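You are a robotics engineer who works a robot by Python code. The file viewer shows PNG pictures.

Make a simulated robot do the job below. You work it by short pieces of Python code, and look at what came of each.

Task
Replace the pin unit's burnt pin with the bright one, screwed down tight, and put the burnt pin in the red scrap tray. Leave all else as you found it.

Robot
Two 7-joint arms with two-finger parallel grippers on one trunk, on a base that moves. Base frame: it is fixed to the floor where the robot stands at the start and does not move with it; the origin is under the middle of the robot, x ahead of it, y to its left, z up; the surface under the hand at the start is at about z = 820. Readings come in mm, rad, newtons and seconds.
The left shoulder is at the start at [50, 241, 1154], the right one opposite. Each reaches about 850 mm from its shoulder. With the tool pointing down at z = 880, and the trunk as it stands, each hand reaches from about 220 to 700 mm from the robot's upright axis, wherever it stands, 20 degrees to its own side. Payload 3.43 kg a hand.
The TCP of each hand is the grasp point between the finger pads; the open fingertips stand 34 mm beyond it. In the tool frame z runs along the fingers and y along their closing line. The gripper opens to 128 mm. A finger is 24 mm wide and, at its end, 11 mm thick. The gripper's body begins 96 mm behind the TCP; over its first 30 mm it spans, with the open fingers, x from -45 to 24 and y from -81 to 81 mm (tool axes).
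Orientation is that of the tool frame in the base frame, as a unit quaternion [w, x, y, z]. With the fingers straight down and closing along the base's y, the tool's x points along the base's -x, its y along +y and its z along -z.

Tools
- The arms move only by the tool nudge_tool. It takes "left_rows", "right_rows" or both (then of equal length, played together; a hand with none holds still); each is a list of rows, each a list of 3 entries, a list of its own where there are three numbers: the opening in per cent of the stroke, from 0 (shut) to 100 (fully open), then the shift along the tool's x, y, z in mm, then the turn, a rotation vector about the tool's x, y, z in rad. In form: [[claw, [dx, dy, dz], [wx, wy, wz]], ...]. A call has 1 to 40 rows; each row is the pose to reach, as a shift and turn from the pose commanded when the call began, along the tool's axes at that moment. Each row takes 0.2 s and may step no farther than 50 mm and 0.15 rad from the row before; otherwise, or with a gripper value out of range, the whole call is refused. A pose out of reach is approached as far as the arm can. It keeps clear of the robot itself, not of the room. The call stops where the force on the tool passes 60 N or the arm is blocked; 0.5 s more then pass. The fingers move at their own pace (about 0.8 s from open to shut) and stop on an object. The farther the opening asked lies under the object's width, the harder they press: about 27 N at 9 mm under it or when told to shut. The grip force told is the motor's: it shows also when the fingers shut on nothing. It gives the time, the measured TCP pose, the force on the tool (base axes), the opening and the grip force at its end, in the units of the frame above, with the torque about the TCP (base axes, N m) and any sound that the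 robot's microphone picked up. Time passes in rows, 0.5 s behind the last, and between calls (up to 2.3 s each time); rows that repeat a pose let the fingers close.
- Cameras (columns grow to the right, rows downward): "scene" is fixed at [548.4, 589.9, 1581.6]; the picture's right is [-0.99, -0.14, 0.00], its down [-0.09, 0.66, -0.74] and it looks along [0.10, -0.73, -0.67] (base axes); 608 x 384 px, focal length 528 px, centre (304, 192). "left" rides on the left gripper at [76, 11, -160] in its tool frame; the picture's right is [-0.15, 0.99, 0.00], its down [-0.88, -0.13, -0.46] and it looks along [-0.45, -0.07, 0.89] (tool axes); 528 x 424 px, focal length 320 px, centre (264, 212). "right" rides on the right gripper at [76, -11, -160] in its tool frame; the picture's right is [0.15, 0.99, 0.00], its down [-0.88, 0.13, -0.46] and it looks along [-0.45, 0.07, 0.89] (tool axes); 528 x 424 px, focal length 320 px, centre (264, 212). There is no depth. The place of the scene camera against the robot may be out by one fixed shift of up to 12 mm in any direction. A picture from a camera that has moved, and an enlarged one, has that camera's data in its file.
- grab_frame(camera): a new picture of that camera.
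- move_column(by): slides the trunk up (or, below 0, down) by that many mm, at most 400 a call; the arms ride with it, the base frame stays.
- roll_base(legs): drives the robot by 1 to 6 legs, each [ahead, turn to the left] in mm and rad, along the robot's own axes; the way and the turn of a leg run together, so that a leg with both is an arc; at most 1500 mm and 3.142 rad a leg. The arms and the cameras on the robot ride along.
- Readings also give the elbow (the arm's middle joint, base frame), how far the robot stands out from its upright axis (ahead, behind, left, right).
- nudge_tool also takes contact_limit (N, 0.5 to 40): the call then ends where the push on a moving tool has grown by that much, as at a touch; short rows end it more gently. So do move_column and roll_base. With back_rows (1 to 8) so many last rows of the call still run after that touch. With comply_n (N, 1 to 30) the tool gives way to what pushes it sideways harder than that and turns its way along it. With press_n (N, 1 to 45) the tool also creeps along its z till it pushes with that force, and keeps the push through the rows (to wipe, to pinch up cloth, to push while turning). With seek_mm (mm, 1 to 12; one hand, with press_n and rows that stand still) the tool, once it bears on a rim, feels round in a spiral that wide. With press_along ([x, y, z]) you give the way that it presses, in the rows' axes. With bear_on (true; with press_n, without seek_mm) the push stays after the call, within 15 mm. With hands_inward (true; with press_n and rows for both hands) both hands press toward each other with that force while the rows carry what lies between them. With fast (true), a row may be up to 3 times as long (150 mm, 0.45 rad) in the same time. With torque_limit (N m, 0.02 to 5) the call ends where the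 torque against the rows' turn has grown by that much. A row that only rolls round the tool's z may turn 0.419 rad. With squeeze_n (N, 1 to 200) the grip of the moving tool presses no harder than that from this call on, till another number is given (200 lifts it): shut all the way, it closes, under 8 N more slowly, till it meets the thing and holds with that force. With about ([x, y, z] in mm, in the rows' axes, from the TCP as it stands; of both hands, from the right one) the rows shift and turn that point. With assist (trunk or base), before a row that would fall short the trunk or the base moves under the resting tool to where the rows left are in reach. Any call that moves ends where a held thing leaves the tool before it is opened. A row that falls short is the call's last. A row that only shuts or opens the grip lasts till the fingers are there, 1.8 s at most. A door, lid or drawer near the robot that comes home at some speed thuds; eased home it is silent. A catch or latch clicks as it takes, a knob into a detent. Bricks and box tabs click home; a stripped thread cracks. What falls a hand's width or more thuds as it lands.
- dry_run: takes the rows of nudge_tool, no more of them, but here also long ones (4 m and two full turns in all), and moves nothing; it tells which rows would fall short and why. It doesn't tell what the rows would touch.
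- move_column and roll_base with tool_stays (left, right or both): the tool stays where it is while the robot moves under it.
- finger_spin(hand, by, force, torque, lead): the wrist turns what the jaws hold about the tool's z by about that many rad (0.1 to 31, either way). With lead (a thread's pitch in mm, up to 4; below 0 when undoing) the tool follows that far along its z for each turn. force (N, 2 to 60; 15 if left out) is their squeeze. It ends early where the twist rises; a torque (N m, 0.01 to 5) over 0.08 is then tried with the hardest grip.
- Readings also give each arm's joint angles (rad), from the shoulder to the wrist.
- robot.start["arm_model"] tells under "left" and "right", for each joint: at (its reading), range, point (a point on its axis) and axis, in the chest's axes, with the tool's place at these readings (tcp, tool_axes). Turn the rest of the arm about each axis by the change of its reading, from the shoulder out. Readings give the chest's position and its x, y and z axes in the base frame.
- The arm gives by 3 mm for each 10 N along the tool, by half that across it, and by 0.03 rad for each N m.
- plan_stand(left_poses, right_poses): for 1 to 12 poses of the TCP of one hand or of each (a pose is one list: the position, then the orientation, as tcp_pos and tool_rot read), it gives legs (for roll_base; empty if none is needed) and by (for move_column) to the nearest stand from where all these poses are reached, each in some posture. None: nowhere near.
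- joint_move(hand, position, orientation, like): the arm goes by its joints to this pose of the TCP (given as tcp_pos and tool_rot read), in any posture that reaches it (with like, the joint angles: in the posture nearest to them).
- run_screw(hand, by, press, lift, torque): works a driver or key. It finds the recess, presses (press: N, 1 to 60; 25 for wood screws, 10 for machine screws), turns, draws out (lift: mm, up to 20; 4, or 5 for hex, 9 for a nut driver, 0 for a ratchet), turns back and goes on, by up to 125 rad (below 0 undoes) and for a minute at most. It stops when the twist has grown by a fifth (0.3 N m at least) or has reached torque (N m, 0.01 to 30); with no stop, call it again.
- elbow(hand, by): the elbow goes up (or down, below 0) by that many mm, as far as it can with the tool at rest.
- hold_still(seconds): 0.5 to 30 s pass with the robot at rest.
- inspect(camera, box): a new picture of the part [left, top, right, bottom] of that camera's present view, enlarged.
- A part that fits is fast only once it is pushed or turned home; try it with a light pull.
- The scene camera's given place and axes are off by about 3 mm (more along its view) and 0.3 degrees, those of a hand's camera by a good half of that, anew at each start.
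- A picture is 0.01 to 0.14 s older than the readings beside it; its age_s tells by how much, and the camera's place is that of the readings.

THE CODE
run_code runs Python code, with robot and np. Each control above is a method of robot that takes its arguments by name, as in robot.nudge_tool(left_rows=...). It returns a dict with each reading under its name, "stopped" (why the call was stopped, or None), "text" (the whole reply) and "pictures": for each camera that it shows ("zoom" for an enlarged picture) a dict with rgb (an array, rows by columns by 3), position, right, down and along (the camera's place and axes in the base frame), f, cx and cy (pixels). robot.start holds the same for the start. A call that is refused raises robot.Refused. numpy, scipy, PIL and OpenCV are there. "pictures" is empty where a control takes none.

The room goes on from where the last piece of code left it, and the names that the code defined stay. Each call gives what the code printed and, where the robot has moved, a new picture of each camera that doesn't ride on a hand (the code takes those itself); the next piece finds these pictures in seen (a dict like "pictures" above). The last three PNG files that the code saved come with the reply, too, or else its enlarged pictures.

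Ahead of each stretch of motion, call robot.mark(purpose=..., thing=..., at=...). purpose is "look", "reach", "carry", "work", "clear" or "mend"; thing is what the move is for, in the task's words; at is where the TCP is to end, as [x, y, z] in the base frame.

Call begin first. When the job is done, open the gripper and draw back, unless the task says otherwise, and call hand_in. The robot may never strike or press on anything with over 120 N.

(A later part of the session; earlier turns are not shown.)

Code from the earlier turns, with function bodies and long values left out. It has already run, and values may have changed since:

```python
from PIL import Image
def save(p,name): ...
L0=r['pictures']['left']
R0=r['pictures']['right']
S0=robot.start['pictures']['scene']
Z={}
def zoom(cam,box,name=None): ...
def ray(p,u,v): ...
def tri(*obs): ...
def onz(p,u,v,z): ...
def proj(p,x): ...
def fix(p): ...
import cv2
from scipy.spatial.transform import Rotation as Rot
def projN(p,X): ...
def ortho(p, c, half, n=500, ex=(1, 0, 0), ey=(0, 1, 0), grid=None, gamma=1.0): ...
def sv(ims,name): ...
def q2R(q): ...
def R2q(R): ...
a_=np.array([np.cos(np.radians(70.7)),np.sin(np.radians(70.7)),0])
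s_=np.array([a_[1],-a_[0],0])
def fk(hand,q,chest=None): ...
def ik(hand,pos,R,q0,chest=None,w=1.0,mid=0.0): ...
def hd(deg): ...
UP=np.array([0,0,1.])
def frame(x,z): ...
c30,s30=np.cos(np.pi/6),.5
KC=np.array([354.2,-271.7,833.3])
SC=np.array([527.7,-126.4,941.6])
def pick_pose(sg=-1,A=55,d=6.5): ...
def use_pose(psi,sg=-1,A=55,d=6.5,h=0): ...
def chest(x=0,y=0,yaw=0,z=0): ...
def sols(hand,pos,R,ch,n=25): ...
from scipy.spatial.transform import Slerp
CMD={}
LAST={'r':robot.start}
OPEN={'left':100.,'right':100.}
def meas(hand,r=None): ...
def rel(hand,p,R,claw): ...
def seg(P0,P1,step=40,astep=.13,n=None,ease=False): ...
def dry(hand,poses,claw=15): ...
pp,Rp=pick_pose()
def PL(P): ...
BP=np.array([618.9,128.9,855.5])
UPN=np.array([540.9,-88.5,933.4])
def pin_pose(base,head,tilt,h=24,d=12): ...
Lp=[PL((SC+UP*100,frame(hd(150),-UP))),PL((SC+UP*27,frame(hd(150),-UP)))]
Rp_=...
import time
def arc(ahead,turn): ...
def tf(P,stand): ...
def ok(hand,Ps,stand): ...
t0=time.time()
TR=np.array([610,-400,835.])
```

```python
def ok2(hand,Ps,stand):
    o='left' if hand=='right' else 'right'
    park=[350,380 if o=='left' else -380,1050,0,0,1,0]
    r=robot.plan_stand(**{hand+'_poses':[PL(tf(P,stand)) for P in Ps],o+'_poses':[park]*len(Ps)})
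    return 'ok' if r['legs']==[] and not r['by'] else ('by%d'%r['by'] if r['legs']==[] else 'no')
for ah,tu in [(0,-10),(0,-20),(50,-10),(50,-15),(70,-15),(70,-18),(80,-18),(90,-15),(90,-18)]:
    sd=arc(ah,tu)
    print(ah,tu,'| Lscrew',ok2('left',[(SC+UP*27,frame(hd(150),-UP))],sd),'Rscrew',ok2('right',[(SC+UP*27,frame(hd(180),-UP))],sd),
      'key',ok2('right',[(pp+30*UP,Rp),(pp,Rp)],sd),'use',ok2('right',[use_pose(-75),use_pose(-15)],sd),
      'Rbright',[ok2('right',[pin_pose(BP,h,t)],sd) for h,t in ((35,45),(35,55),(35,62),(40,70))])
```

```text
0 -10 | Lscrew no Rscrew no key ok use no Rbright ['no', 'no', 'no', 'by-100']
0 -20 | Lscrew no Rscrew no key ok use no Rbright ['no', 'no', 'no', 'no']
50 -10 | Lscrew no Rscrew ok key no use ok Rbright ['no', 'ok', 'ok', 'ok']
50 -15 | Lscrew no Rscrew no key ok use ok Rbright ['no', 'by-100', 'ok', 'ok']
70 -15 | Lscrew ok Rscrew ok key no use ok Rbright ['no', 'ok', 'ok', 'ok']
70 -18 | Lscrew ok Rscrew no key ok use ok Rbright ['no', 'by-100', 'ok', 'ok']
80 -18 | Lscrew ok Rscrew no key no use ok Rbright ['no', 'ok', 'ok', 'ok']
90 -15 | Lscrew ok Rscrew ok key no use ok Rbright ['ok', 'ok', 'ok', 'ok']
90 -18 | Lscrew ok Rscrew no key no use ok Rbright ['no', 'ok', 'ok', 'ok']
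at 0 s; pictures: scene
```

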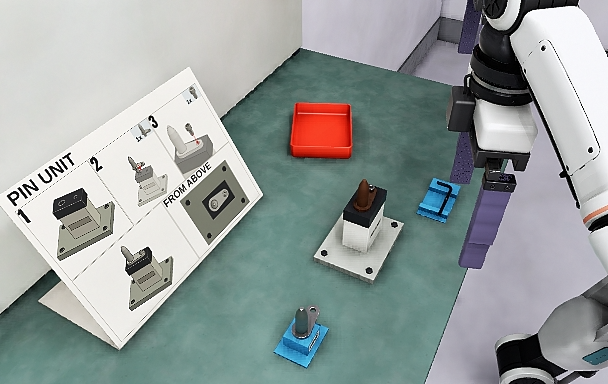

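```python
S0f=fix(S0)
def ony(p,u,v,y):
    o,d=ray(p,u,v);return o+d*(y-o[1])/d[1]
for y in (-80,0,80):
    print(y,'knee',ony(S0f,497,350,y),'hip',ony(S0f,537,325,y))
for z in (400,500,600,700): print(z,onz(R0,420,12,z),onz(L0,365,103,z),onz(L0,52,35,z))
Z['x']=zoom('right',[340,0,500,120],'a.png')
Z['x']=zoom('left',[340,60,528,200],'b.png')
```

```text
-80 knee [216.71 -80.   541.7 ] hip [162.66 -80.   648.57]
0 knee [256.16   0.   663.81] hip [208.5    0.   758.04]
80 knee [295.61  80.   785.92] hip [254.34  80.   867.52]
400 [176.   150.35 400.  ] [521.9  399.83 400.  ] [ 240.63 -383.96  400.  ]
500 [190.31 110.4  500.  ] [502.91 372.18 500.  ] [ 252.   -326.97  500.  ]
600 [204.62  70.44 600.  ] [483.92 344.54 600.  ] [ 263.38 -269.98  600.  ]
700 [218.93  30.48 700.  ] [464.92 316.89 700.  ] [ 274.76 -213.    700.  ]
at 0 s; pictures: a.png, b.png
```

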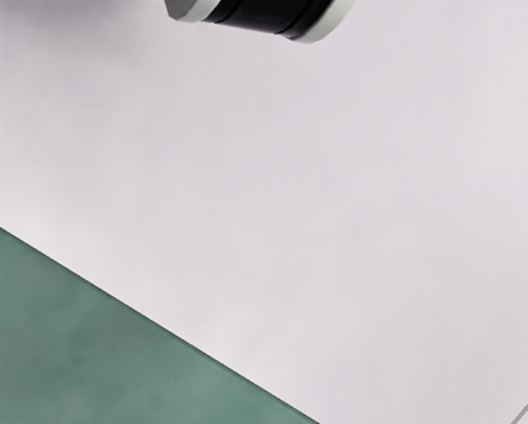

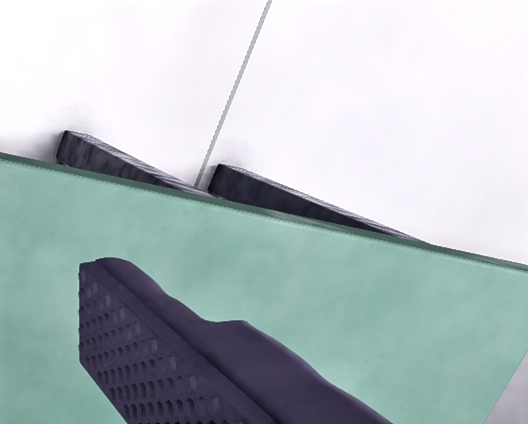

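```python
def show(r,hands=('right',)):
    LAST['r']=r
    print('t',r['time_s'],'stopped:',r['stopped'])
    for h in hands:
        p,R=meas(h,r);e=Rot.from_matrix(R@CMD[h][1].T).as_rotvec()
        print(h,'pos',p,'-cmd',p-CMD[h][0],'rot err(deg)',np.degrees(e),'F',r[h+'_wrist_force'],'T',r[h+'_wrist_torque'],'grip',r[h+'_grip_width'],r[h+'_gripper_force'],'q',r[h+'_joint angles'])
    known=('time_s','left_','right_','trunk','robot x','stands','chest')
    for ln in r['text'].split('\n'):
        if not ln.startswith(known): print('  >',ln)
robot.mark(purpose='reach',thing='hex key',at=[float(x) for x in pp])
r=robot.roll_base(legs=[[55,float(np.radians(-17))]])
for h in ('left','right'): CMD[h]=meas(h,r)
show(r,('left','right')); print(r['text'])
R1=robot.grab_frame(camera='right')['pictures']['right'];L1=robot.grab_frame(camera='left')['pictures']['left']
sv([L1['rgb'],R1['rgb']],'a.png')
pre=(pp+50*UP,Rp)
print(dry('right',[pre,(pp,Rp),(pp+80*UP,Rp),use_pose(-75,h=40),use_pose(-75),use_pose(-45),use_pose(-15),use_pose(10)]))
```

```text
t 1.5 stopped: None
left pos [ 495.4   -2.5 1166.6] -cmd [0. 0. 0.] rot err(deg) [0. 0. 0.] F [-0.7, -0.2, -0.3] T [-0.02, -0.01, 0.02] grip 128.2 0.1 q [1.976, 0.508, -1.307, 1.569, -1.18, 2.009, -1.941]
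right pos [ 362.7 -322.9 1172.8] -cmd [0. 0. 0.] rot err(deg) [0. 0. 0.] F [0.7, 0.7, 0.5] T [0.0, 0.03, 0.03] grip 127.9 0.0 q [-0.377, 2.525, 0.815, 1.744, -0.689, 1.576, -2.386]
time_s: 1.5
left_tcp_pos: [495.4, -2.5, 1166.6]
left_tool_rot: [0.001, 0.145, 0.989, -0.001]
left_wrist_force: [-0.7, -0.2, -0.3]
left_wrist_torque: [-0.02, -0.01, 0.02]
left_grip_width: 128.2
left_gripper_force: 0.1
left_joint angles: [1.976, 0.508, -1.307, 1.569, -1.18, 2.009, -1.941]
left_elbow: [456.1, 262.7, 1269.2]
right_tcp_pos: [362.7, -322.9, 1172.8]
right_tool_rot: [0.0, 0.145, 0.989, 0.0]
right_wrist_force: [0.7, 0.7, 0.5]
right_wrist_torque: [0.0, 0.03, 0.03]
right_grip_width: 127.9
right_gripper_force: 0.0
right_joint angles: [-0.377, 2.525, 0.815, 1.744, -0.689, 1.576, -2.386]
right_elbow: [85.5, -443.8, 1390.8]
trunk travel left (down, up): [-325.0, 76.0]
robot x, y, heading: [54.5, -10.6, -0.289]
stands out: [465.0, 280.0, 444.0, 482.0]
chest position: [52.9, -7.0, 1154.3]
chest axes: [[0.9574, -0.2887, 0.0004], [0.2887, 0.9574, -0.0003], [-0.0003, 0.0004, 1.0]]
right hand would fall short: row 1, 2, 3, 4, 7, 8 (row 1: joint 1, 2 at its end (1 is at the shoulder); short by 52.0 mm and 0.279 rad; another posture of the arm reaches the last pose; with assist the robot looks for a place from which the rows are in reach)
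at 1 s; pictures: scene, a.png
```

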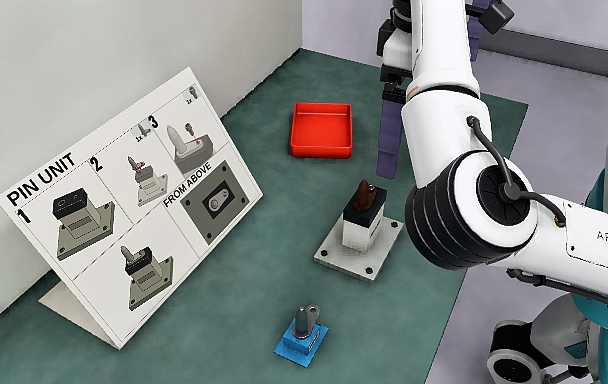

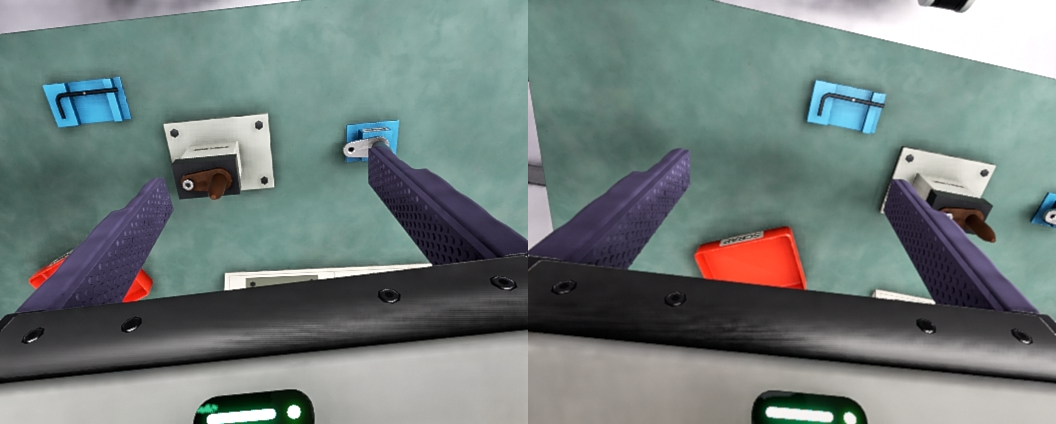

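```python
def cam(name): return robot.grab_frame(camera=name)['pictures'][name]
def zat(name,X,half=44,P=None):
    P=P or cam(name)
    if name=='scene': P=fix(P)
    u,v=proj(P,X);H,W=P['rgb'].shape[:2];hv=half*H/W
    u=np.clip(u,half,W-half);v=np.clip(v,hv,H-hv)
    z=zoom(name,[u-half,v-hv,u+half,v+hv])
    return fix(z) if name=='scene' else z
KM=KC+45*a_+12*s_
Z['rk1']=zat('right',KM,46,R1);Z['lk1']=zat('left',KM,50,L1);Z['ls1']=zat('left',SC,22,L1)
def cross(im,c,half,ex,ey,X,col=(255,0,0)):
    n=im.shape[0];d=np.array(X)-c;u=n/2+d@ex*n/2/half;v=n/2-d@ey*n/2/half
    cv2.drawMarker(im,(int(round(u)),int(round(v))),col,cv2.MARKER_CROSS,9,1);return im
ims=[]
for k in ('rk','rk1','lk1'):
    im=ortho(Z[k],KM,60,600,ex=s_,ey=a_,grid=10,gamma=.7)
    for X in (KC+91.7*a_,KC+32.2*s_,KC+55*a_,KC+20*a_): cross(im,KM,60,s_,a_,X)
    ims.append(im[:,150:500])
sv(ims,'a.png')
sv([ortho(Z['ls1'],SC,10,grid=1),ortho(Z['rs'],SC,10,grid=1)],'b.png')
def getchest(r=None):
    r=r or LAST['r'];return (np.array(r['chest position']),np.array(r['chest axes']).T)
ch=getchest()
path=[pre,(pp,Rp),(pp+80*UP,Rp)]+seg((pp+80*UP,Rp),use_pose(-75,h=40),n=4)+[use_pose(x) for x in (-75,-60,-45,-30,-15,0,15)]
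for q0 in ([1.8,.56,-2.19,2.37,-2.29,1.33,-2.57],[1.49,.69,-1.88,2.37,.77,-1.55,.37]):
    q=np.array(q0);print()
    for p,R in path:
        q,e=ik('right',p,R,q,ch,w=.3,mid=.5);print(q,round(e,1),fk('right',q,ch)[2][3])
```

```text
[ 1.89  0.46 -2.04  2.46 -2.11  1.4  -2.57] 5.8 [ 258.98 -446.82 1236.41]
[ 1.81  0.4  -2.19  2.44 -2.31  1.37 -2.46] 0.0 [ 275.5  -435.36 1211.42]
[ 1.96  0.48 -1.95  2.46 -1.98  1.42 -2.64] 8.6 [ 247.97 -451.28 1253.72]
[ 1.86  0.73 -1.8   2.39 -1.92  1.25 -2.33] 0.0 [ 201.8  -503.26 1220.44]
[ 1.69  0.85 -1.63  2.33 -1.98  1.1  -1.88] 0.0 [ 175.97 -525.92 1179.37]
[ 1.47  0.87 -1.44  2.31 -2.22  1.03 -1.24] 0.0 [ 171.92 -528.46 1134.87]
[ 1.28  0.74 -1.3   2.28 -2.56  1.16 -0.52] 0.0 [ 197.39 -506.7  1090.31]
[ 1.15  0.74 -1.32  2.27 -2.69  1.11 -0.52] 0.0 [ 187.62 -504.11 1061.78]
[ 1.15  0.83 -1.26  2.12 -2.34  0.78 -0.96] 0.0 [ 167.29 -517.78 1068.08]
[ 1.15  0.8  -1.21  1.91 -1.77  0.67 -1.63] 0.0 [ 173.53 -514.42 1067.89]
[ 1.09  0.66 -1.04  1.65 -1.38  0.89 -2.21] 0.0 [ 200.58 -488.5  1044.99]
[ 1.12  0.48 -0.96  1.33 -1.21  1.19 -2.57] 0.0 [ 242.02 -449.98 1040.7 ]
[ 1.23  0.27 -0.97  0.93 -1.13  1.48 -2.88] 0.0 [ 288.57 -400.49 1063.58]
[ 1.17  0.02 -0.51  0.77 -1.57  1.84 -2.95] 32.5 [ 312.54 -333.27 1050.75]

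[ 1.95  0.43 -2.08  2.46  1.05 -1.36  0.6 ] 5.9 [ 259.25 -439.56 1251.22]
[ 1.68  0.47 -2.09  2.44  0.81 -1.47  0.59] 0.0 [ 266.73 -453.53 1176.2 ]
[ 2.19  0.37 -2.15  2.46  1.22 -1.19  0.6 ] 8.7 [ 239.14 -417.2  1315.7 ]
[ 1.92  0.71 -1.86  2.39  1.23 -1.21  0.83] 0.0 [ 200.74 -500.45 1232.67]
[ 1.68  0.85 -1.62  2.33  1.16 -1.1   1.26] 0.0 [ 176.01 -526.01 1178.11]
[ 1.42  0.86 -1.39  2.31  0.92 -1.06  1.87] 0.0 [ 172.07 -527.48 1124.74]
[ 1.    0.65 -1.01  2.28  0.56 -1.28  2.41] 0.0 [ 194.28 -483.17 1025.72]
[ 0.76  0.58 -0.89  2.27  0.42 -1.26  2.27] 0.0 [ 169.83 -459.21  968.86]
[ 0.77  0.66 -0.8   2.12  0.81 -1.02  1.89] 0.0 [ 158.83 -476.38  981.32]
[ 0.83  0.64 -0.77  1.91  1.24 -0.96  1.4 ] 0.0 [ 171.04 -476.48  991.17]
[ 0.9   0.54 -0.75  1.65  1.57 -1.09  0.95] 0.0 [ 202.08 -458.19  996.72]
[ 1.03  0.41 -0.78  1.33  1.78 -1.3   0.6 ] 0.0 [ 243.53 -432.32 1016.69]
[ 1.19  0.25 -0.88  0.93  1.93 -1.52  0.28] 0.0 [ 288.99 -393.94 1054.74]
[ 1.45 -0.11 -0.82  0.13  1.81 -1.84 -0.21] 3.7 [ 338.08 -293.2  1129.77]
at 1 s; pictures: a.png, b.png
```

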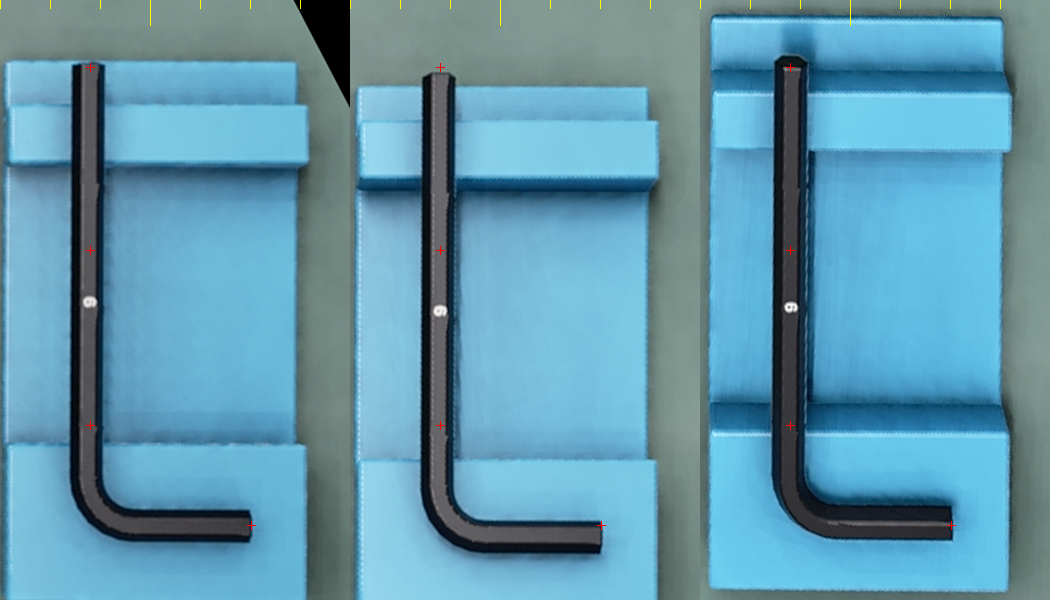

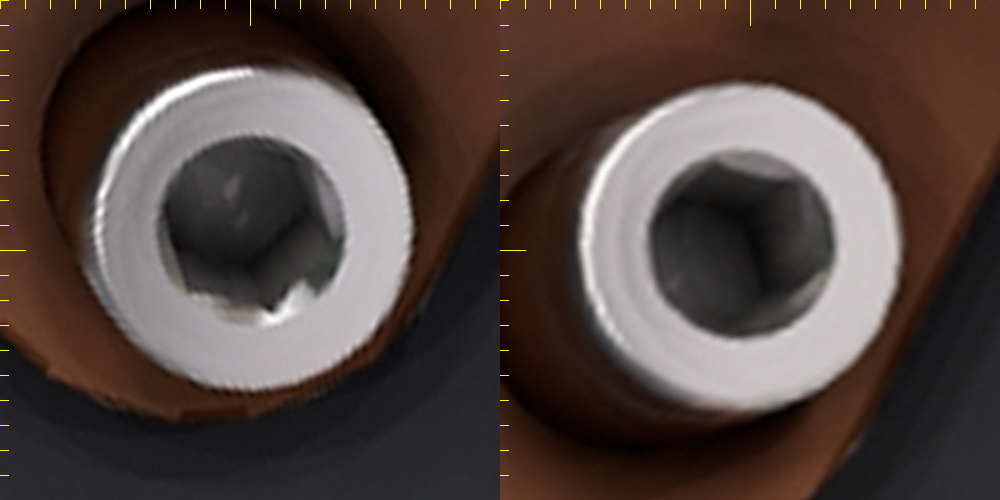

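```python
KC=KC-0.7*a_-0.2*s_
pp,Rp=pick_pose(A=54)
ch2=(ch[0]+60*UP,ch[1])
pre=(pp+45*UP+0*s_,Rp)
path=[pre,(pp,Rp),(pp+45*UP,Rp)]+seg((pp+45*UP,Rp),use_pose(-75,h=40),n=4)+[use_pose(x) for x in (-75,-60,-45,-30,-15,0,15)]
for q0 in ([1.8,.56,-2.19,2.37,-2.29,1.33,-2.57],[1.49,.69,-1.88,2.37,.77,-1.55,.37]):
    q=np.array(q0);print()
    for p,R in path:
        q,e=ik('right',p,R,q,ch2,w=.3,mid=.5);print(q,round(e,1),fk('right',q,ch2)[2][3])
print(fk('right',LAST['r']['right_joint angles'],ch)[0],fk('left',LAST['r']['left_joint angles'],ch)[0])
```

```text
[ 1.76  0.4  -2.22  2.42 -2.36  1.37 -2.45] 0.0 [ 277.85 -436.08 1257.23]
[ 1.63  0.37 -2.29  2.34 -2.5   1.36 -2.42] 0.0 [ 285.68 -430.2  1220.18]
[ 1.77  0.39 -2.23  2.42 -2.36  1.36 -2.44] 0.0 [ 278.75 -434.09 1260.41]
[ 1.65  0.69 -1.95  2.36 -2.26  1.19 -2.24] 0.0 [ 217.1 -500.7 1228. ]
[ 1.45  0.85 -1.68  2.3  -2.27  1.04 -1.85] 0.0 [ 176.56 -525.31 1186.4 ]
[ 1.18  0.86 -1.4   2.28 -2.45  0.99 -1.28] 0.0 [ 160.78 -523.28 1135.48]
[ 0.96  0.71 -1.18  2.25 -2.76  1.12 -0.64] 0.0 [ 174.41 -491.92 1078.29]
[ 0.61  0.6  -0.91  2.2  -2.81  1.11 -0.91] 6.4 [ 138.43 -455.14 1005.07]
[ 0.69  0.69 -0.91  2.07 -2.43  0.85 -1.25] 0.0 [ 137.49 -478.35 1029.83]
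[ 0.81  0.7  -0.95  1.86 -1.89  0.75 -1.8 ] 0.0 [ 156.18 -486.76 1053.57]
[ 0.87  0.59 -0.89  1.6  -1.5   0.93 -2.32] 0.0 [ 188.26 -465.6  1052.25]
[ 0.97  0.43 -0.87  1.27 -1.32  1.2  -2.67] 0.0 [ 233.03 -432.49 1061.91]
[ 1.01  0.12 -0.54  0.87 -1.57  1.63 -2.95] 1.5 [ 283.48 -355.3  1065.39]
[ 1.06  0.06 -0.58  0.86 -1.57  1.76 -2.95] 49.6 [ 295.94 -340.66 1078.16]

[ 1.45  0.55 -1.94  2.42  0.69 -1.59  0.45] 0.0 [ 248.1  -470.82 1173.77]
[ 1.28  0.56 -1.96  2.34  0.52 -1.57  0.4 ] 0.0 [ 235.61 -470.32 1129.95]
[ 1.42  0.56 -1.91  2.42  0.68 -1.61  0.42] 0.0 [ 244.96 -472.41 1166.38]
[ 1.35  0.75 -1.65  2.36  0.84 -1.37  0.74] 0.0 [ 199.38 -507.95 1161.43]
[ 1.21  0.85 -1.42  2.3   0.86 -1.17  1.18] 0.0 [ 166.46 -521.75 1139.91]
[ 0.98  0.82 -1.18  2.28  0.69 -1.09  1.74] 0.0 [ 152.12 -512.52 1095.59]
[ 0.64  0.54 -0.83  2.25  0.37 -1.24  2.19] 0.0 [ 154.21 -443.6  1002.9 ]
[ 0.45  0.48 -0.75  2.21  0.28 -1.16  2.06] 0.0 [ 122.98 -417.54  967.95]
[ 0.54  0.58 -0.71  2.07  0.71 -0.96  1.72] 0.0 [ 128.54 -446.81  992.69]
[ 0.64  0.58 -0.7   1.86  1.17 -0.93  1.26] 0.0 [ 150.07 -453.77 1010.1 ]
[ 0.76  0.49 -0.7   1.6   1.51 -1.08  0.82] 0.0 [ 186.42 -440.26 1021.95]
[ 0.91  0.38 -0.75  1.27  1.72 -1.28  0.48] 0.0 [ 232.65 -418.93 1046.75]
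[ 1.11  0.22 -0.86  0.86  1.87 -1.5   0.16] 0.0 [ 283.79 -382.24 1088.82]
[ 1.34 -0.12 -0.72  0.13  1.67 -1.79 -0.29] 9.8 [ 334.35 -292.83 1160.44]
[ 361.41 -321.68 1173.67] [ 493.51   -2.25 1168.19]
at 1 s; pictures: none, as the robot has not moved
```

```python
qs=np.array(LAST['r']['right_joint angles']);ch2=(ch[0]+50*UP,ch[1])
pre=(pp+60*UP+15*s_,Rp)
for q0 in ([1.9,.4,-2.3,2.37,-2.29,1.33,-2.57],[2.3,.3,-2.4,2.37,-2.0,1.1,-2.57],[1.49,.69,-1.88,2.37,.77,-1.55,.37]):
    qe,e=ik('right',*pre,np.array(q0),ch2,w=.3);print(qe,e)
    for t in np.linspace(0,1,7):
        p,R,P=fk('right',qs+(qe-qs)*t,ch2);print('   ',p,R[:,2],P[3])
```

```text
[ 1.88  0.41 -2.21  2.41 -2.26  1.29 -2.5 ] 4.2605708243347226e-05
    [ 361.41 -321.68 1223.67] [ 0.  0. -1.] [  87.08 -443.89 1442.37]
    [ 304.56 -486.54 1187.92] [ 0.13 -0.03 -0.99] [ -23.41 -499.16 1384.79]
    [ 274.83 -525.39 1077.91] [ 0.17  0.08 -0.98] [ -63.87 -538.43 1278.95]
    [ 316.31 -448.5   979.1 ] [ 0.17  0.19 -0.97] [ -17.06 -558.28 1181.89]
    [ 367.   -319.88  938.95] [ 0.19  0.19 -0.96] [  89.47 -551.58 1145.34]
    [ 377.75 -223.05  926.11] [ 0.28  0.04 -0.96] [ 201.36 -511.48 1186.49]
    [ 372.81 -221.74  917.12] [ 0.47 -0.17 -0.87] [ 268.73 -436.44 1282.61]
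[ 2.07  0.25 -2.37  2.41 -2.23  1.11 -2.34] 0.00033716992395013077
    [ 361.41 -321.68 1223.67] [ 0.  0. -1.] [  87.08 -443.89 1442.37]
    [ 308.58 -488.38 1188.09] [ 0.17 -0.   -0.98] [ -29.73 -502.27 1378.37]
    [ 294.69 -514.69 1074.9 ] [ 0.25  0.14 -0.96] [ -62.72 -542.44 1263.26]
    [ 352.64 -412.25  986.5 ] [ 0.26  0.28 -0.92] [   2.96 -559.53 1168.77]
    [ 394.85 -262.26  958.26] [ 0.25  0.29 -0.92] [ 124.59 -543.94 1152.67]
    [ 382.45 -174.42  936.03] [ 0.31  0.13 -0.94] [ 232.7  -487.93 1222.35]
    [ 372.81 -221.74  917.12] [ 0.47 -0.17 -0.87] [ 274.84 -392.61 1336.31]
[ 1.49  0.58 -1.86  2.41  0.79 -1.59  0.38] 7.054145325376888e-05
    [ 361.41 -321.68 1223.67] [ 0.  0. -1.] [  87.08 -443.89 1442.37]
    [ 400.07 -359.88 1242.87] [ 0.48  0.45 -0.75] [ -10.38 -496.79 1391.38]
    [ 443.21 -421.79 1267.96] [ 0.85  0.48 -0.22] [ -57.32 -534.71 1298.6 ]
    [ 490.49 -457.08 1220.93] [0.98 0.22 0.04] [ -36.4  -555.41 1200.62]
    [ 532.1  -375.38 1108.38] [ 0.97  0.12 -0.19] [  42.73 -555.09 1136.28]
    [ 488.57 -233.58  991.16] [ 0.77  0.17 -0.62] [ 148.67 -529.73 1129.  ]
    [ 372.81 -221.74  917.12] [ 0.47 -0.17 -0.87] [ 243.46 -477.47 1178.12]
at 1 s; pictures: none, as the robot has not moved
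```

```python
pre=(pp+85*UP+35*s_,Rp)
qe,e=ik('right',*pre,np.array([1.49,.69,-1.88,2.37,.77,-1.55,.37]),ch2,w=.3);print(qe,e)
robot.mark(purpose='reach',thing='hex key',at=[float(x) for x in pp])
r=robot.move_column(by=50)
for h in ('left','right'): CMD[h]=meas(h,r)
show(r,('left','right'))
try:
    r=robot.joint_move(hand='right',position=[float(x) for x in pre[0]],orientation=[float(x) for x in R2q(Rp)],like=[float(x) for x in qe])
    CMD['right']=pre;show(r,('left','right'));print(r['chest position'])
except robot.Refused as ex: print('refused',ex)
R2=cam('right');save(R2,'a.png')
```

```text
[ 1.56  0.61 -1.8   2.38  0.89 -1.57  0.31] 0.00011239903204096512
t 2.7 stopped: None
left pos [ 495.    -3.6 1218. ] -cmd [0. 0. 0.] rot err(deg) [0. 0. 0.] F [0.2, 0.8, 0.1] T [0.01, 0.0, -0.01] grip 128.2 0.0 q [1.976, 0.506, -1.304, 1.567, -1.182, 2.012, -1.943]
right pos [ 362.7 -323.3 1222.8] -cmd [0. 0. 0.] rot err(deg) [0. 0. 0.] F [-0.2, 0.2, -0.1] T [0.02, -0.01, -0.04] grip 127.9 0.1 q [-0.379, 2.524, 0.819, 1.742, -0.691, 1.58, -2.386]
t 7.4 stopped: None
left pos [ 495.4   -3.8 1217.8] -cmd [ 0.4 -0.2 -0.2] rot err(deg) [0. 0. 0.] F [0.9, 0.7, -0.2] T [0.0, 0.0, 0.02] grip 128.2 0.0 q [1.977, 0.504, -1.302, 1.562, -1.18, 2.016, -1.943]
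right pos [ 390.6 -227.9  943.9] -cmd [-1.08  0.45  1.78] rot err(deg) [-0.04  0.08 -0.01] F [0.2, -0.1, -1.2] T [0.0, 0.01, 0.01] grip 127.9 0.1 q [1.532, 0.611, -1.763, 2.388, 0.89, -1.593, 0.29]
[53.7, -8.5, 1202.4]
at 7 s; pictures: scene, a.png
```

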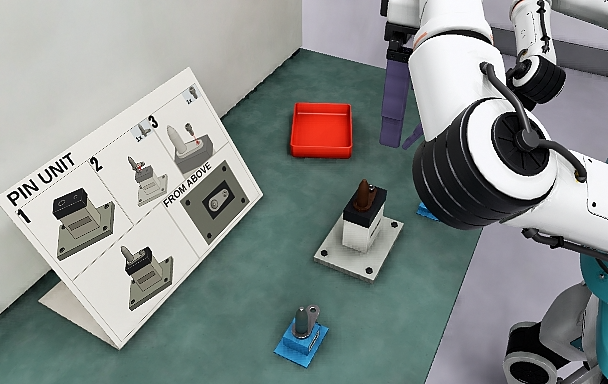

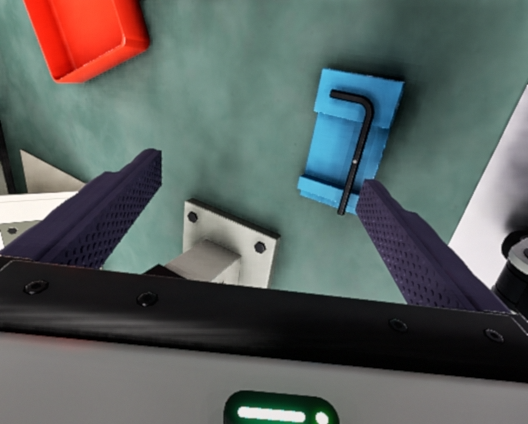

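```python
def go(hand,poses,claw=None,verbose=True,**kw):
    if claw is None: claw=OPEN[hand]
    cl=list(claw) if hasattr(claw,'__len__') else [claw]*len(poses)
    rows=[rel(hand,p,R,c) for (p,R),c in zip(poses,cl)]
    r=robot.nudge_tool(**{hand+'_rows':rows},**kw)
    OPEN[hand]=cl[-1]
    CMD[hand]=poses[-1]
    if verbose: show(r,(hand,))
    LAST['r']=r
    if r['stopped'] or kw.get('press_n') or kw.get('comply_n'): CMD[hand]=meas(hand,r)
    return r
def mm(w): return w/128*100
P1=(pp-22*Rp[:,2],Rp)
path=seg(CMD['right'],P1,n=8,ease=True)
print(dry('right',path+[(pp,Rp)]))
r=go('right',path,mm(15))
R3=cam('right');L3=cam('left')
G=KC+54*a_
Z['g1']=zat('right',G-10*a_,60,R3)
im=Z['g1']['rgb'].copy()
p,R=meas('right')
for X in [KC+k*a_ for k in (20,54,91.7)]+[KC+32.2*s_]:
    u,v=proj(Z['g1'],X);cv2.drawMarker(im,(int(u),int(v)),(255,0,0),cv2.MARKER_CROSS,9,1)
for sx in (-12,12):
    for sy in (-1,1):
        u,v=proj(Z['g1'],p+R@np.array([sx,sy*r['right_grip_width']/2,34]));cv2.drawMarker(im,(int(u),int(v)),(0,255,0),cv2.MARKER_CROSS,9,1)
Z['g1l']=zat('left',G,40,L3)
sv([R3['rgb'],im],'a.png');sv([L3['rgb'],Z['g1l']['rgb']],'b.png')
```

```text
every row is in reach
t 9.4 stopped: None
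right pos [ 347.7 -213.   875.5] -cmd [-0.57  0.15 -0.67] rot err(deg) [-0.04  0.08 -0.01] F [-0.2, -0.2, -0.3] T [0.01, 0.01, 0.03] grip 15.2 0.1 q [1.353, 0.546, -1.929, 2.428, 0.616, -1.644, 0.447]
  > right joints allow a turn about the tool's z of: [3.84, -4.189]
at 9 s; pictures: scene, a.png, b.png
```

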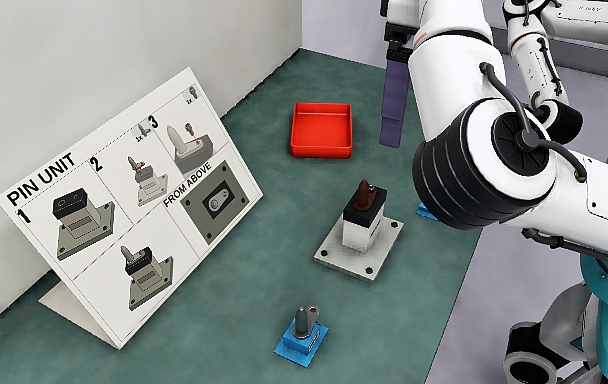

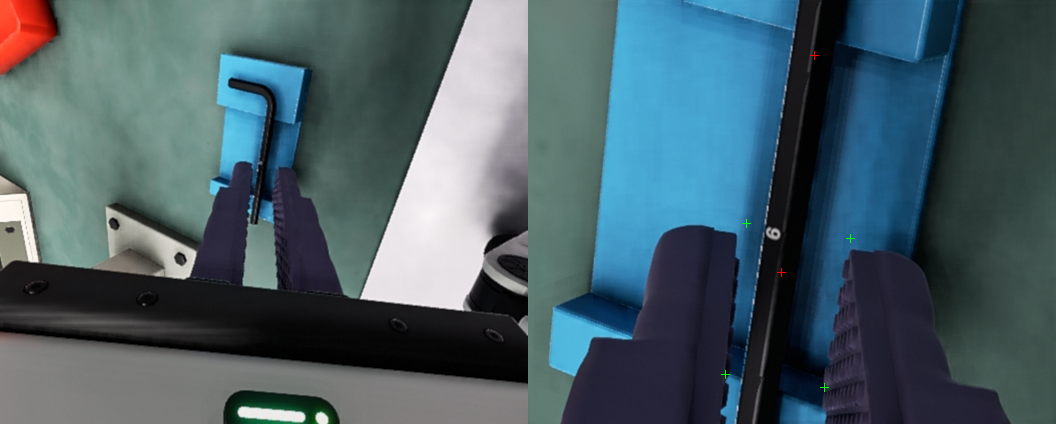

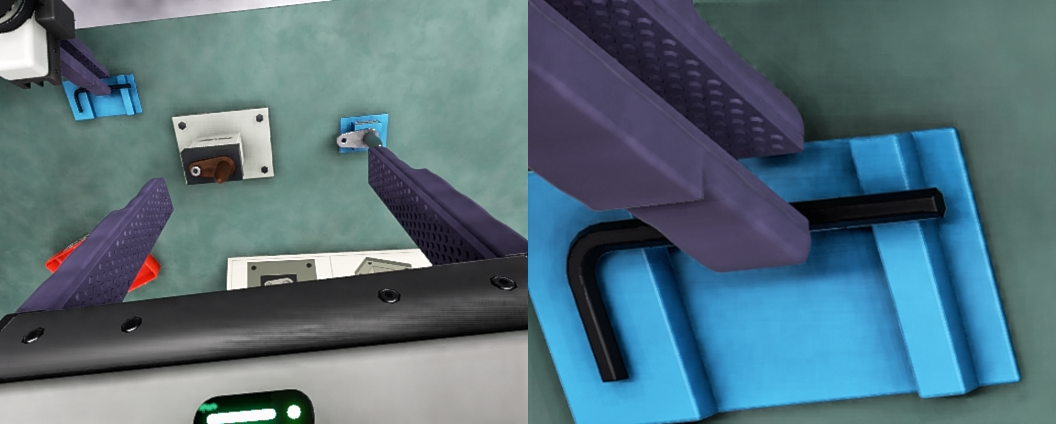

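```python
pk=pick_pose(A=54,d=7.5)
r=go('right',seg(CMD['right'],pk,n=5),mm(11.5),contact_limit=4)
if not r['stopped']:
    r=go('right',[pk]*3,0)
R4=cam('right');L4=cam('left')
Z['g2']=zat('right',KC+25*a_+8*s_,70,R4);Z['g2l']=zat('left',G,40,L4)
sv([Z['g2']['rgb'],Z['g2l']['rgb']],'a.png')
```

```text
t 11.0 stopped: stopped in row 5 (right hand): the force on the tool changed by as much as was asked; the commanded pose now lies on the row's line, as far along as the tool got
right pos [ 356.7 -216.   862. ] -cmd [-2.42  0.95  5.75] rot err(deg) [-0.19  0.11 -0.05] F [-0.8, -0.4, 1.4] T [0.02, 0.01, 0.03] grip 11.9 0.1 q [1.335, 0.55, -1.965, 2.375, 0.571, -1.592, 0.435]
  > right joints allow a turn about the tool's z of: [3.84, -4.014]
  > stopped in row 5 (right hand): the force on the tool changed by as much as was asked; the commanded pose now lies on the row's line, as far along as the tool got
at 11 s; pictures: scene, a.png
```

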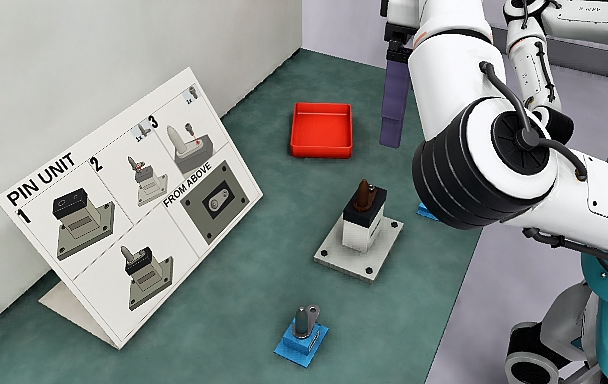

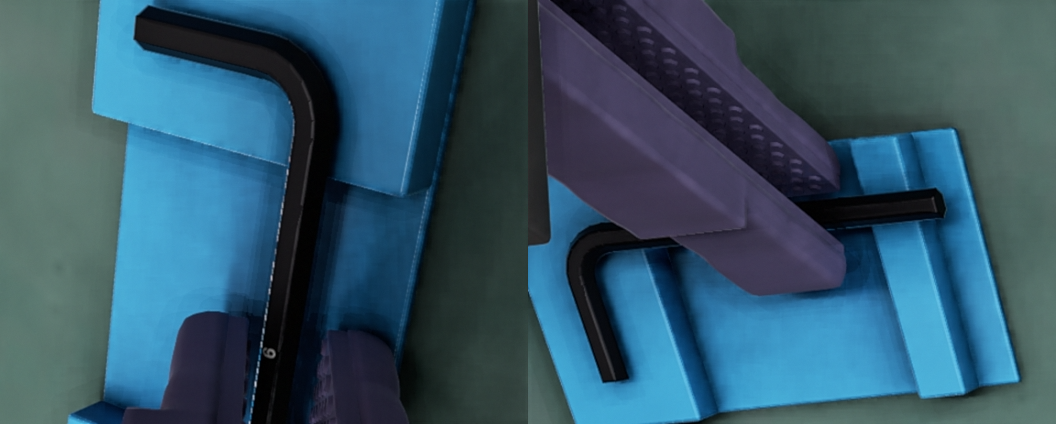

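```python
r=robot.hold_still(seconds=0.6);show(r)
p,R=meas('right')
def overlay(z,items,scale=2):
    im=cv2.resize(z['rgb'],None,fx=scale,fy=scale,interpolation=cv2.INTER_CUBIC);im=(255*(im/255.)**.65).astype('u1')
    for X,col in items:
        X=np.array(X,float)
        if X.ndim==1:
            u,v=proj(z,X)*scale;cv2.drawMarker(im,(int(u),int(v)),col,cv2.MARKER_CROSS,9,1)
        else:
            uv=(projN(z,X)*scale*16).astype('i4');cv2.polylines(im,[uv],True,col,1,cv2.LINE_AA,4)
    return im
def tips(hand,r=None):
    r=r or LAST['r'];p,R=meas(hand,r);g=r[hand+'_grip_width']/2
    return [([p+R@np.array([x,sy*y,34]) for x,y in ((-12,g),(12,g),(12,g+11),(-12,g+11))],(0,255,0)) for sy in (-1,1)]
hexo=lambda c,e1,e2,rr=3.46:[c+rr*(np.cos(k*np.pi/3)*e1+np.sin(k*np.pi/3)*e2) for k in range(6)]
items=tips('right')+[(hexo(KC+k*a_,s_,UP),(255,0,0)) for k in (42,66,91.7)]+[(hexo(KC+32.2*s_,a_,UP),(255,0,0))]
Z['g3']=zat('right',G-5*a_,44);Z['g3l']=zat('left',G+12*a_,25)
Image.fromarray(overlay(Z['g3'],items)).save('a.png');Image.fromarray(overlay(Z['g3l'],items)).save('b.png')
print('key in tool',R.T@(G-p))
```

```text
t 11.6 stopped: None
right pos [ 355.9 -216.6  861.1] -cmd [-0.8 -0.6 -0.9] rot err(deg) [0.09 0.06 0.02] F [-0.9, 0.0, 1.5] T [0.04, 0.07, 0.04] grip 11.9 0.7 q [1.335, 0.548, -1.963, 2.374, 0.572, -1.592, 0.433]
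key in tool [-0.82 -0.38 32.28]
at 12 s; pictures: scene, a.png, b.png
```

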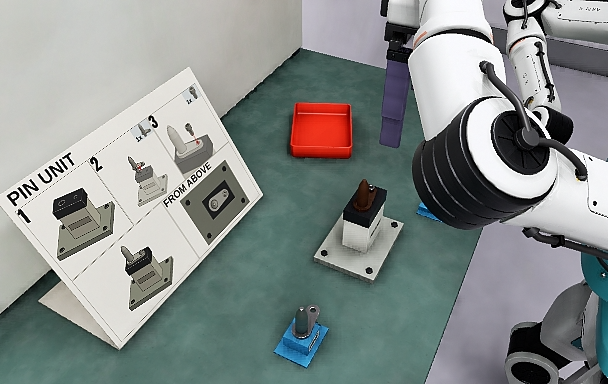

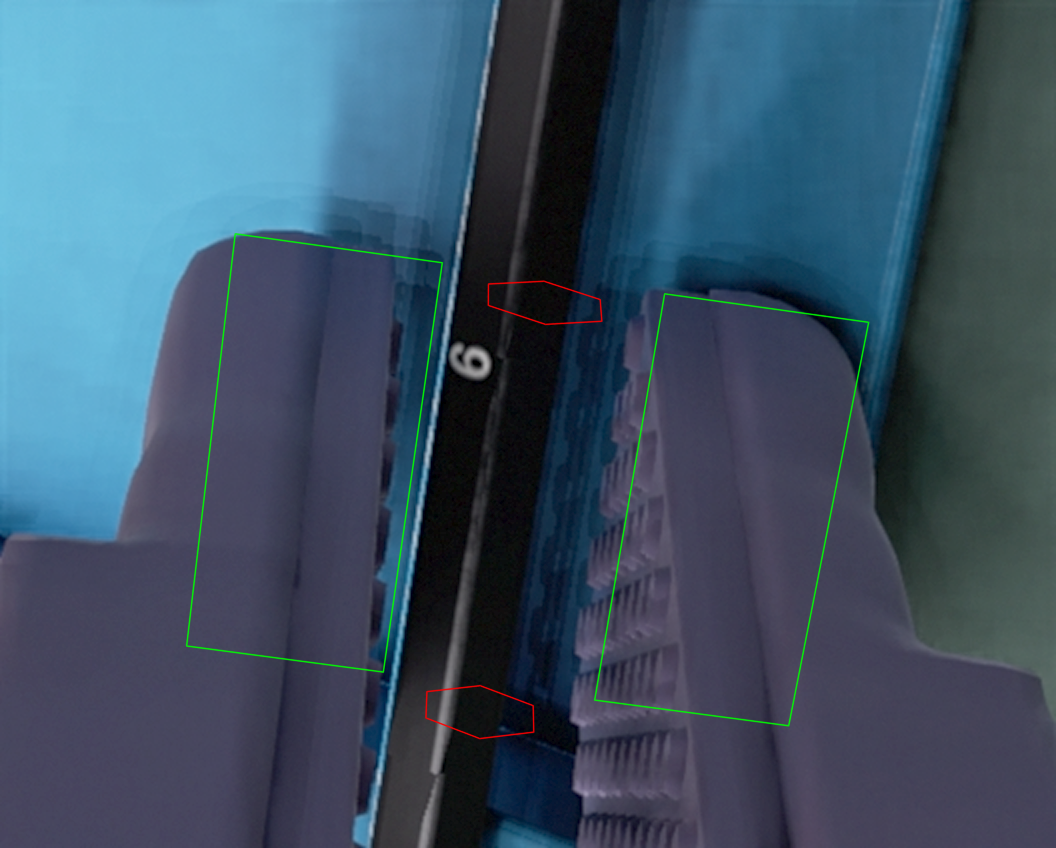

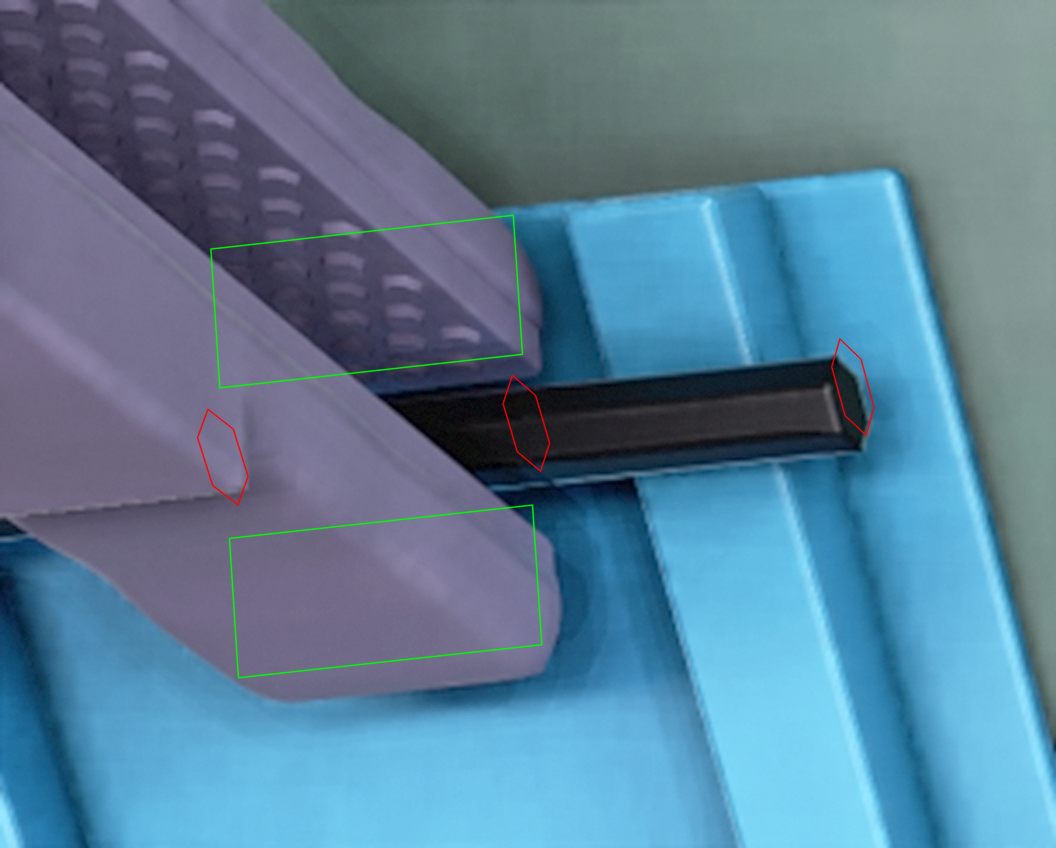

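```python
pm=np.array([356.3,-216.3,861.5]);k=(pk[0]-pm)@Rp[:,2];print(k)
CMD['right']=(pk[0]-k*Rp[:,2],Rp)
p0=CMD['right'][0]
PK=(p0+2.0*Rp[:,2],Rp)
r=go('right',[(p0,Rp),PK,PK,PK,PK],[mm(8),mm(8),mm(8),0,0])
items=tips('right')+[(hexo(KC+k*a_,s_,UP),(255,0,0)) for k in (42,66,91.7)]+[(hexo(KC+32.2*s_,a_,UP),(255,0,0))]
Z['g4']=zat('right',KC+25*a_+8*s_,70);Z['g4l']=zat('left',G-10*a_,40)
Image.fromarray(overlay(Z['g4'],items)).save('a.png');Image.fromarray(overlay(Z['g4l'],items)).save('b.png')
```

```text
5.986174065715037
t 13.1 stopped: None
right pos [ 356.4 -216.5  859.3] -cmd [-0.84 -0.21 -0.4 ] rot err(deg) [-0.26  0.02 -0.16] F [0.0, 0.6, 3.0] T [-0.02, 0.02, 0.01] grip 5.2 26.6 q [1.332, 0.545, -1.965, 2.368, 0.569, -1.592, 0.435]
  > right joints allow a turn about the tool's z of: [3.84, -4.014]
at 13 s; pictures: scene, a.png, b.png
```

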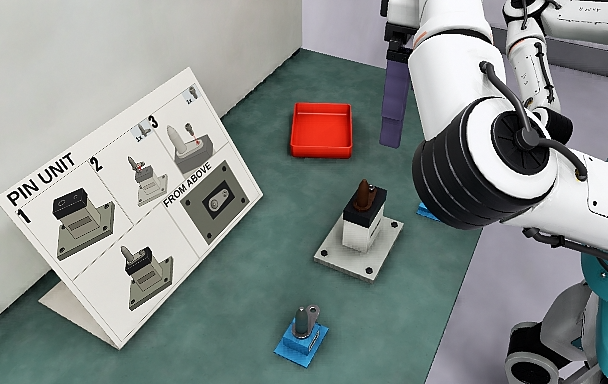

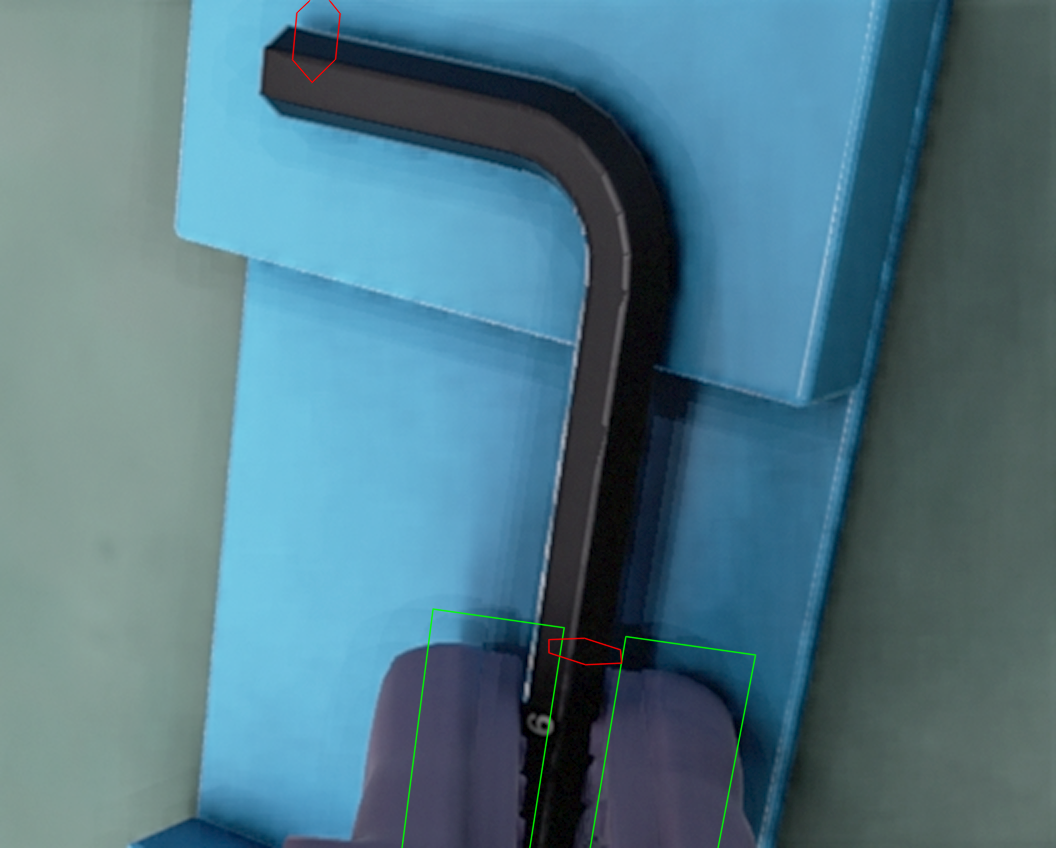

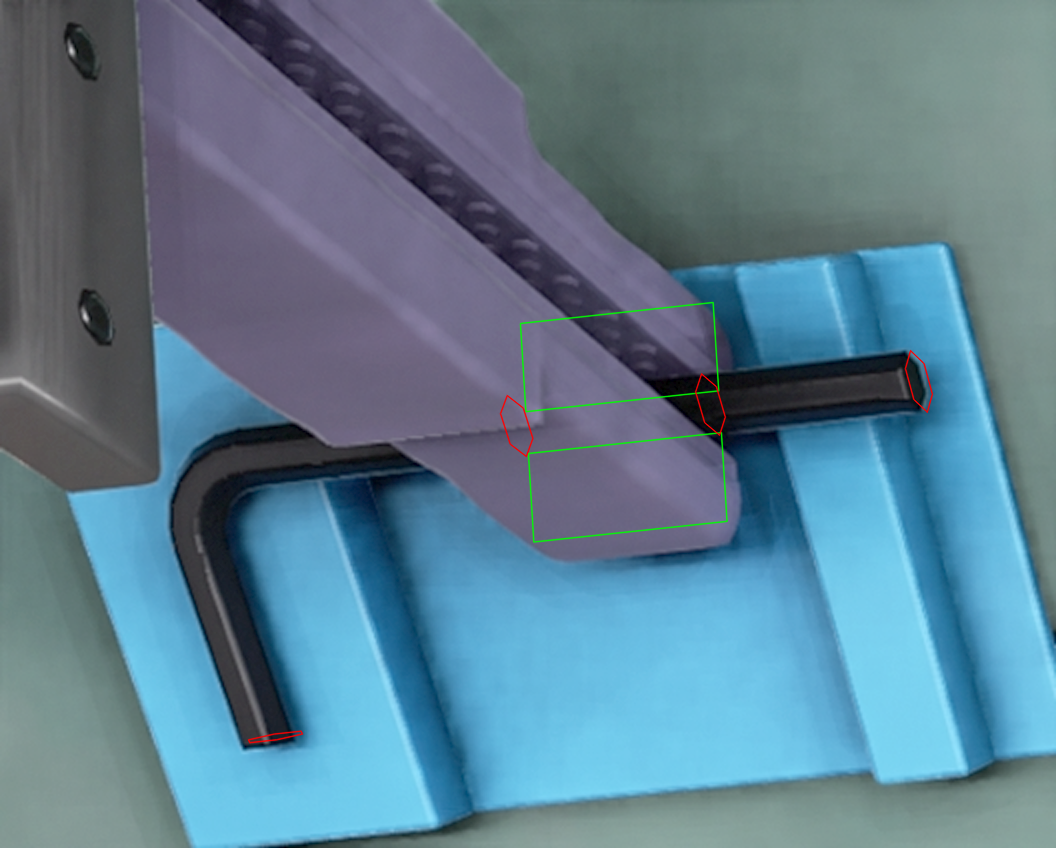

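```python
from scipy.interpolate import CubicSpline
from scipy.spatial.transform import RotationSpline
def spline(Ps,step=42,astep=.135,ease=True,nmin=2):
    # smooth path through poses, resampled with eased ends
    d=[0]
    for (p0,Ra),(p1,Rb) in zip(Ps[:-1],Ps[1:]):
        d.append(d[-1]+max(np.linalg.norm(p1-p0)/step,Rot.from_matrix(Ra.T@Rb).magnitude()/astep,1e-3))
    from scipy.interpolate import PchipInterpolator
    cs=PchipInterpolator(d,np.array([p for p,_ in Ps]));sl=Slerp(d,Rot.from_matrix(np.array([R for _,R in Ps])))
    t=np.linspace(0,d[-1],600);P=cs(t);Rs=sl(t)
    ds=np.maximum(np.linalg.norm(np.diff(P,axis=0),axis=1)/step,(Rs[:-1].inv()*Rs[1:]).magnitude()/astep)+1e-9
    S=np.r_[0,np.cumsum(ds)];L=S[-1]
    n=max(nmin,int(np.ceil(L+(2.0 if ease else 0))))
    w=np.ones(n)
    if ease and n>=4: w[[0,-1]]=.33;w[[1,-2]]=.67
    s=np.cumsum(w)/w.sum()*L;tt=np.clip(np.interp(s,S,t),0,d[-1])
    return [(cs(x),sl(x).as_matrix()) for x in tt]
KEYG=CMD['right']   # pose at which the key lies on its rest
TIP=np.array([54,-27.9,46.6])
def use2(psi,tip):
    R=frame(-hd(psi),c30*hd(psi+90)-s30*UP);return np.array(tip)-R@TIP,R
U0=use2(-75,SC+14*UP)
mid=seg((KEYG[0]+40*UP,Rp),use2(-75,SC+45*UP),n=2)[0]
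path=spline([KEYG,(KEYG[0]+35*UP+3*s_,Rp),(mid[0]+25*UP,mid[1]),use2(-75,SC+45*UP),U0])
print(len(path))
for p,R in path[::2]: print(p,p+R@TIP)
print(dry('right',path+[use2(x,SC) for x in (-75,-60,-45,-30,-15,0)],0))
```

```text
24
[ 358.11 -216.73  873.36] [ 385.06 -283.38  846.95]
[ 365.7  -216.88  914.55] [ 385.71 -282.69  880.86]
[ 378.65 -214.59  941.24] [ 387.22 -275.34  895.39]
[ 394.39 -210.95  960.34] [ 392.95 -262.42  903.64]
[ 411.47 -206.71  974.4 ] [ 402.11 -245.34  908.93]
[ 428.38 -202.65  985.96] [ 413.8  -225.78  914.41]
[ 444.62 -199.25  997.42] [ 427.87 -205.31  922.93]
[ 464.19 -195.39 1009.02] [ 448.47 -184.04  934.92]
[ 484.7  -191.41 1019.6 ] [ 473.14 -163.54  949.21]
[ 502.49 -188.   1028.01] [ 497.92 -145.64  964.36]
[ 513.9  -185.83 1033.09] [ 518.67 -132.05  978.76]
[ 516.17 -185.39 1016.76] [ 527.7  -126.4   969.29]
every row is in reach
at 13 s; pictures: scene
```

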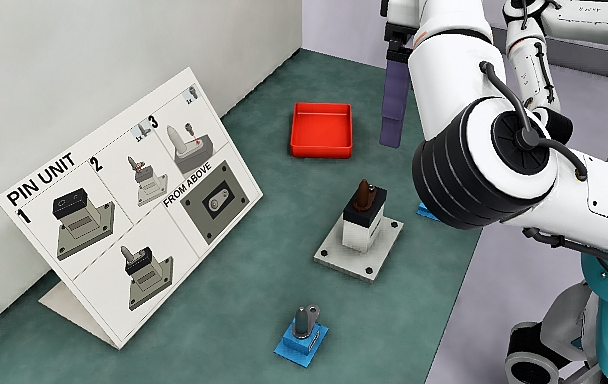

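```python
robot.mark(purpose='carry',thing='hex key to the screw',at=[float(x) for x in U0[0]])
r=go('right',path,0)
def look3(X,hr=30,hl=22,hs=22):
    V={'right':zat('right',X,hr),'left':zat('left',X,hl),'scene':zat('scene',X,hs)}
    sv([V['right']['rgb'],V['left']['rgb']],'a.png');save(V['scene'],'b.png');return V
V=look3(SC+12*UP,44,25,28)
save(cam('right'),'c.png')
```

```text
t 16.9 stopped: stopped in row 17 (right hand): the held thing left the tool; the commanded pose is now the measured one
right pos [ 469.  -193.6 1010.7] -cmd [-47.17  -8.21   7.64] rot err(deg) [-38.14   1.61  36.45] F [0.4, -0.7, -0.5] T [0.02, 0.0, -0.01] grip 0.0 21.1 q [1.19, 0.831, -1.248, 2.297, 0.895, -1.157, 1.543]
  > right joints allow a turn about the tool's z of: [2.443, -5.585]
  > heard: thud
  > stopped in row 17 (right hand): the held thing left the tool; the commanded pose is now the measured one
at 17 s; pictures: scene, a.png, b.png, c.png
```

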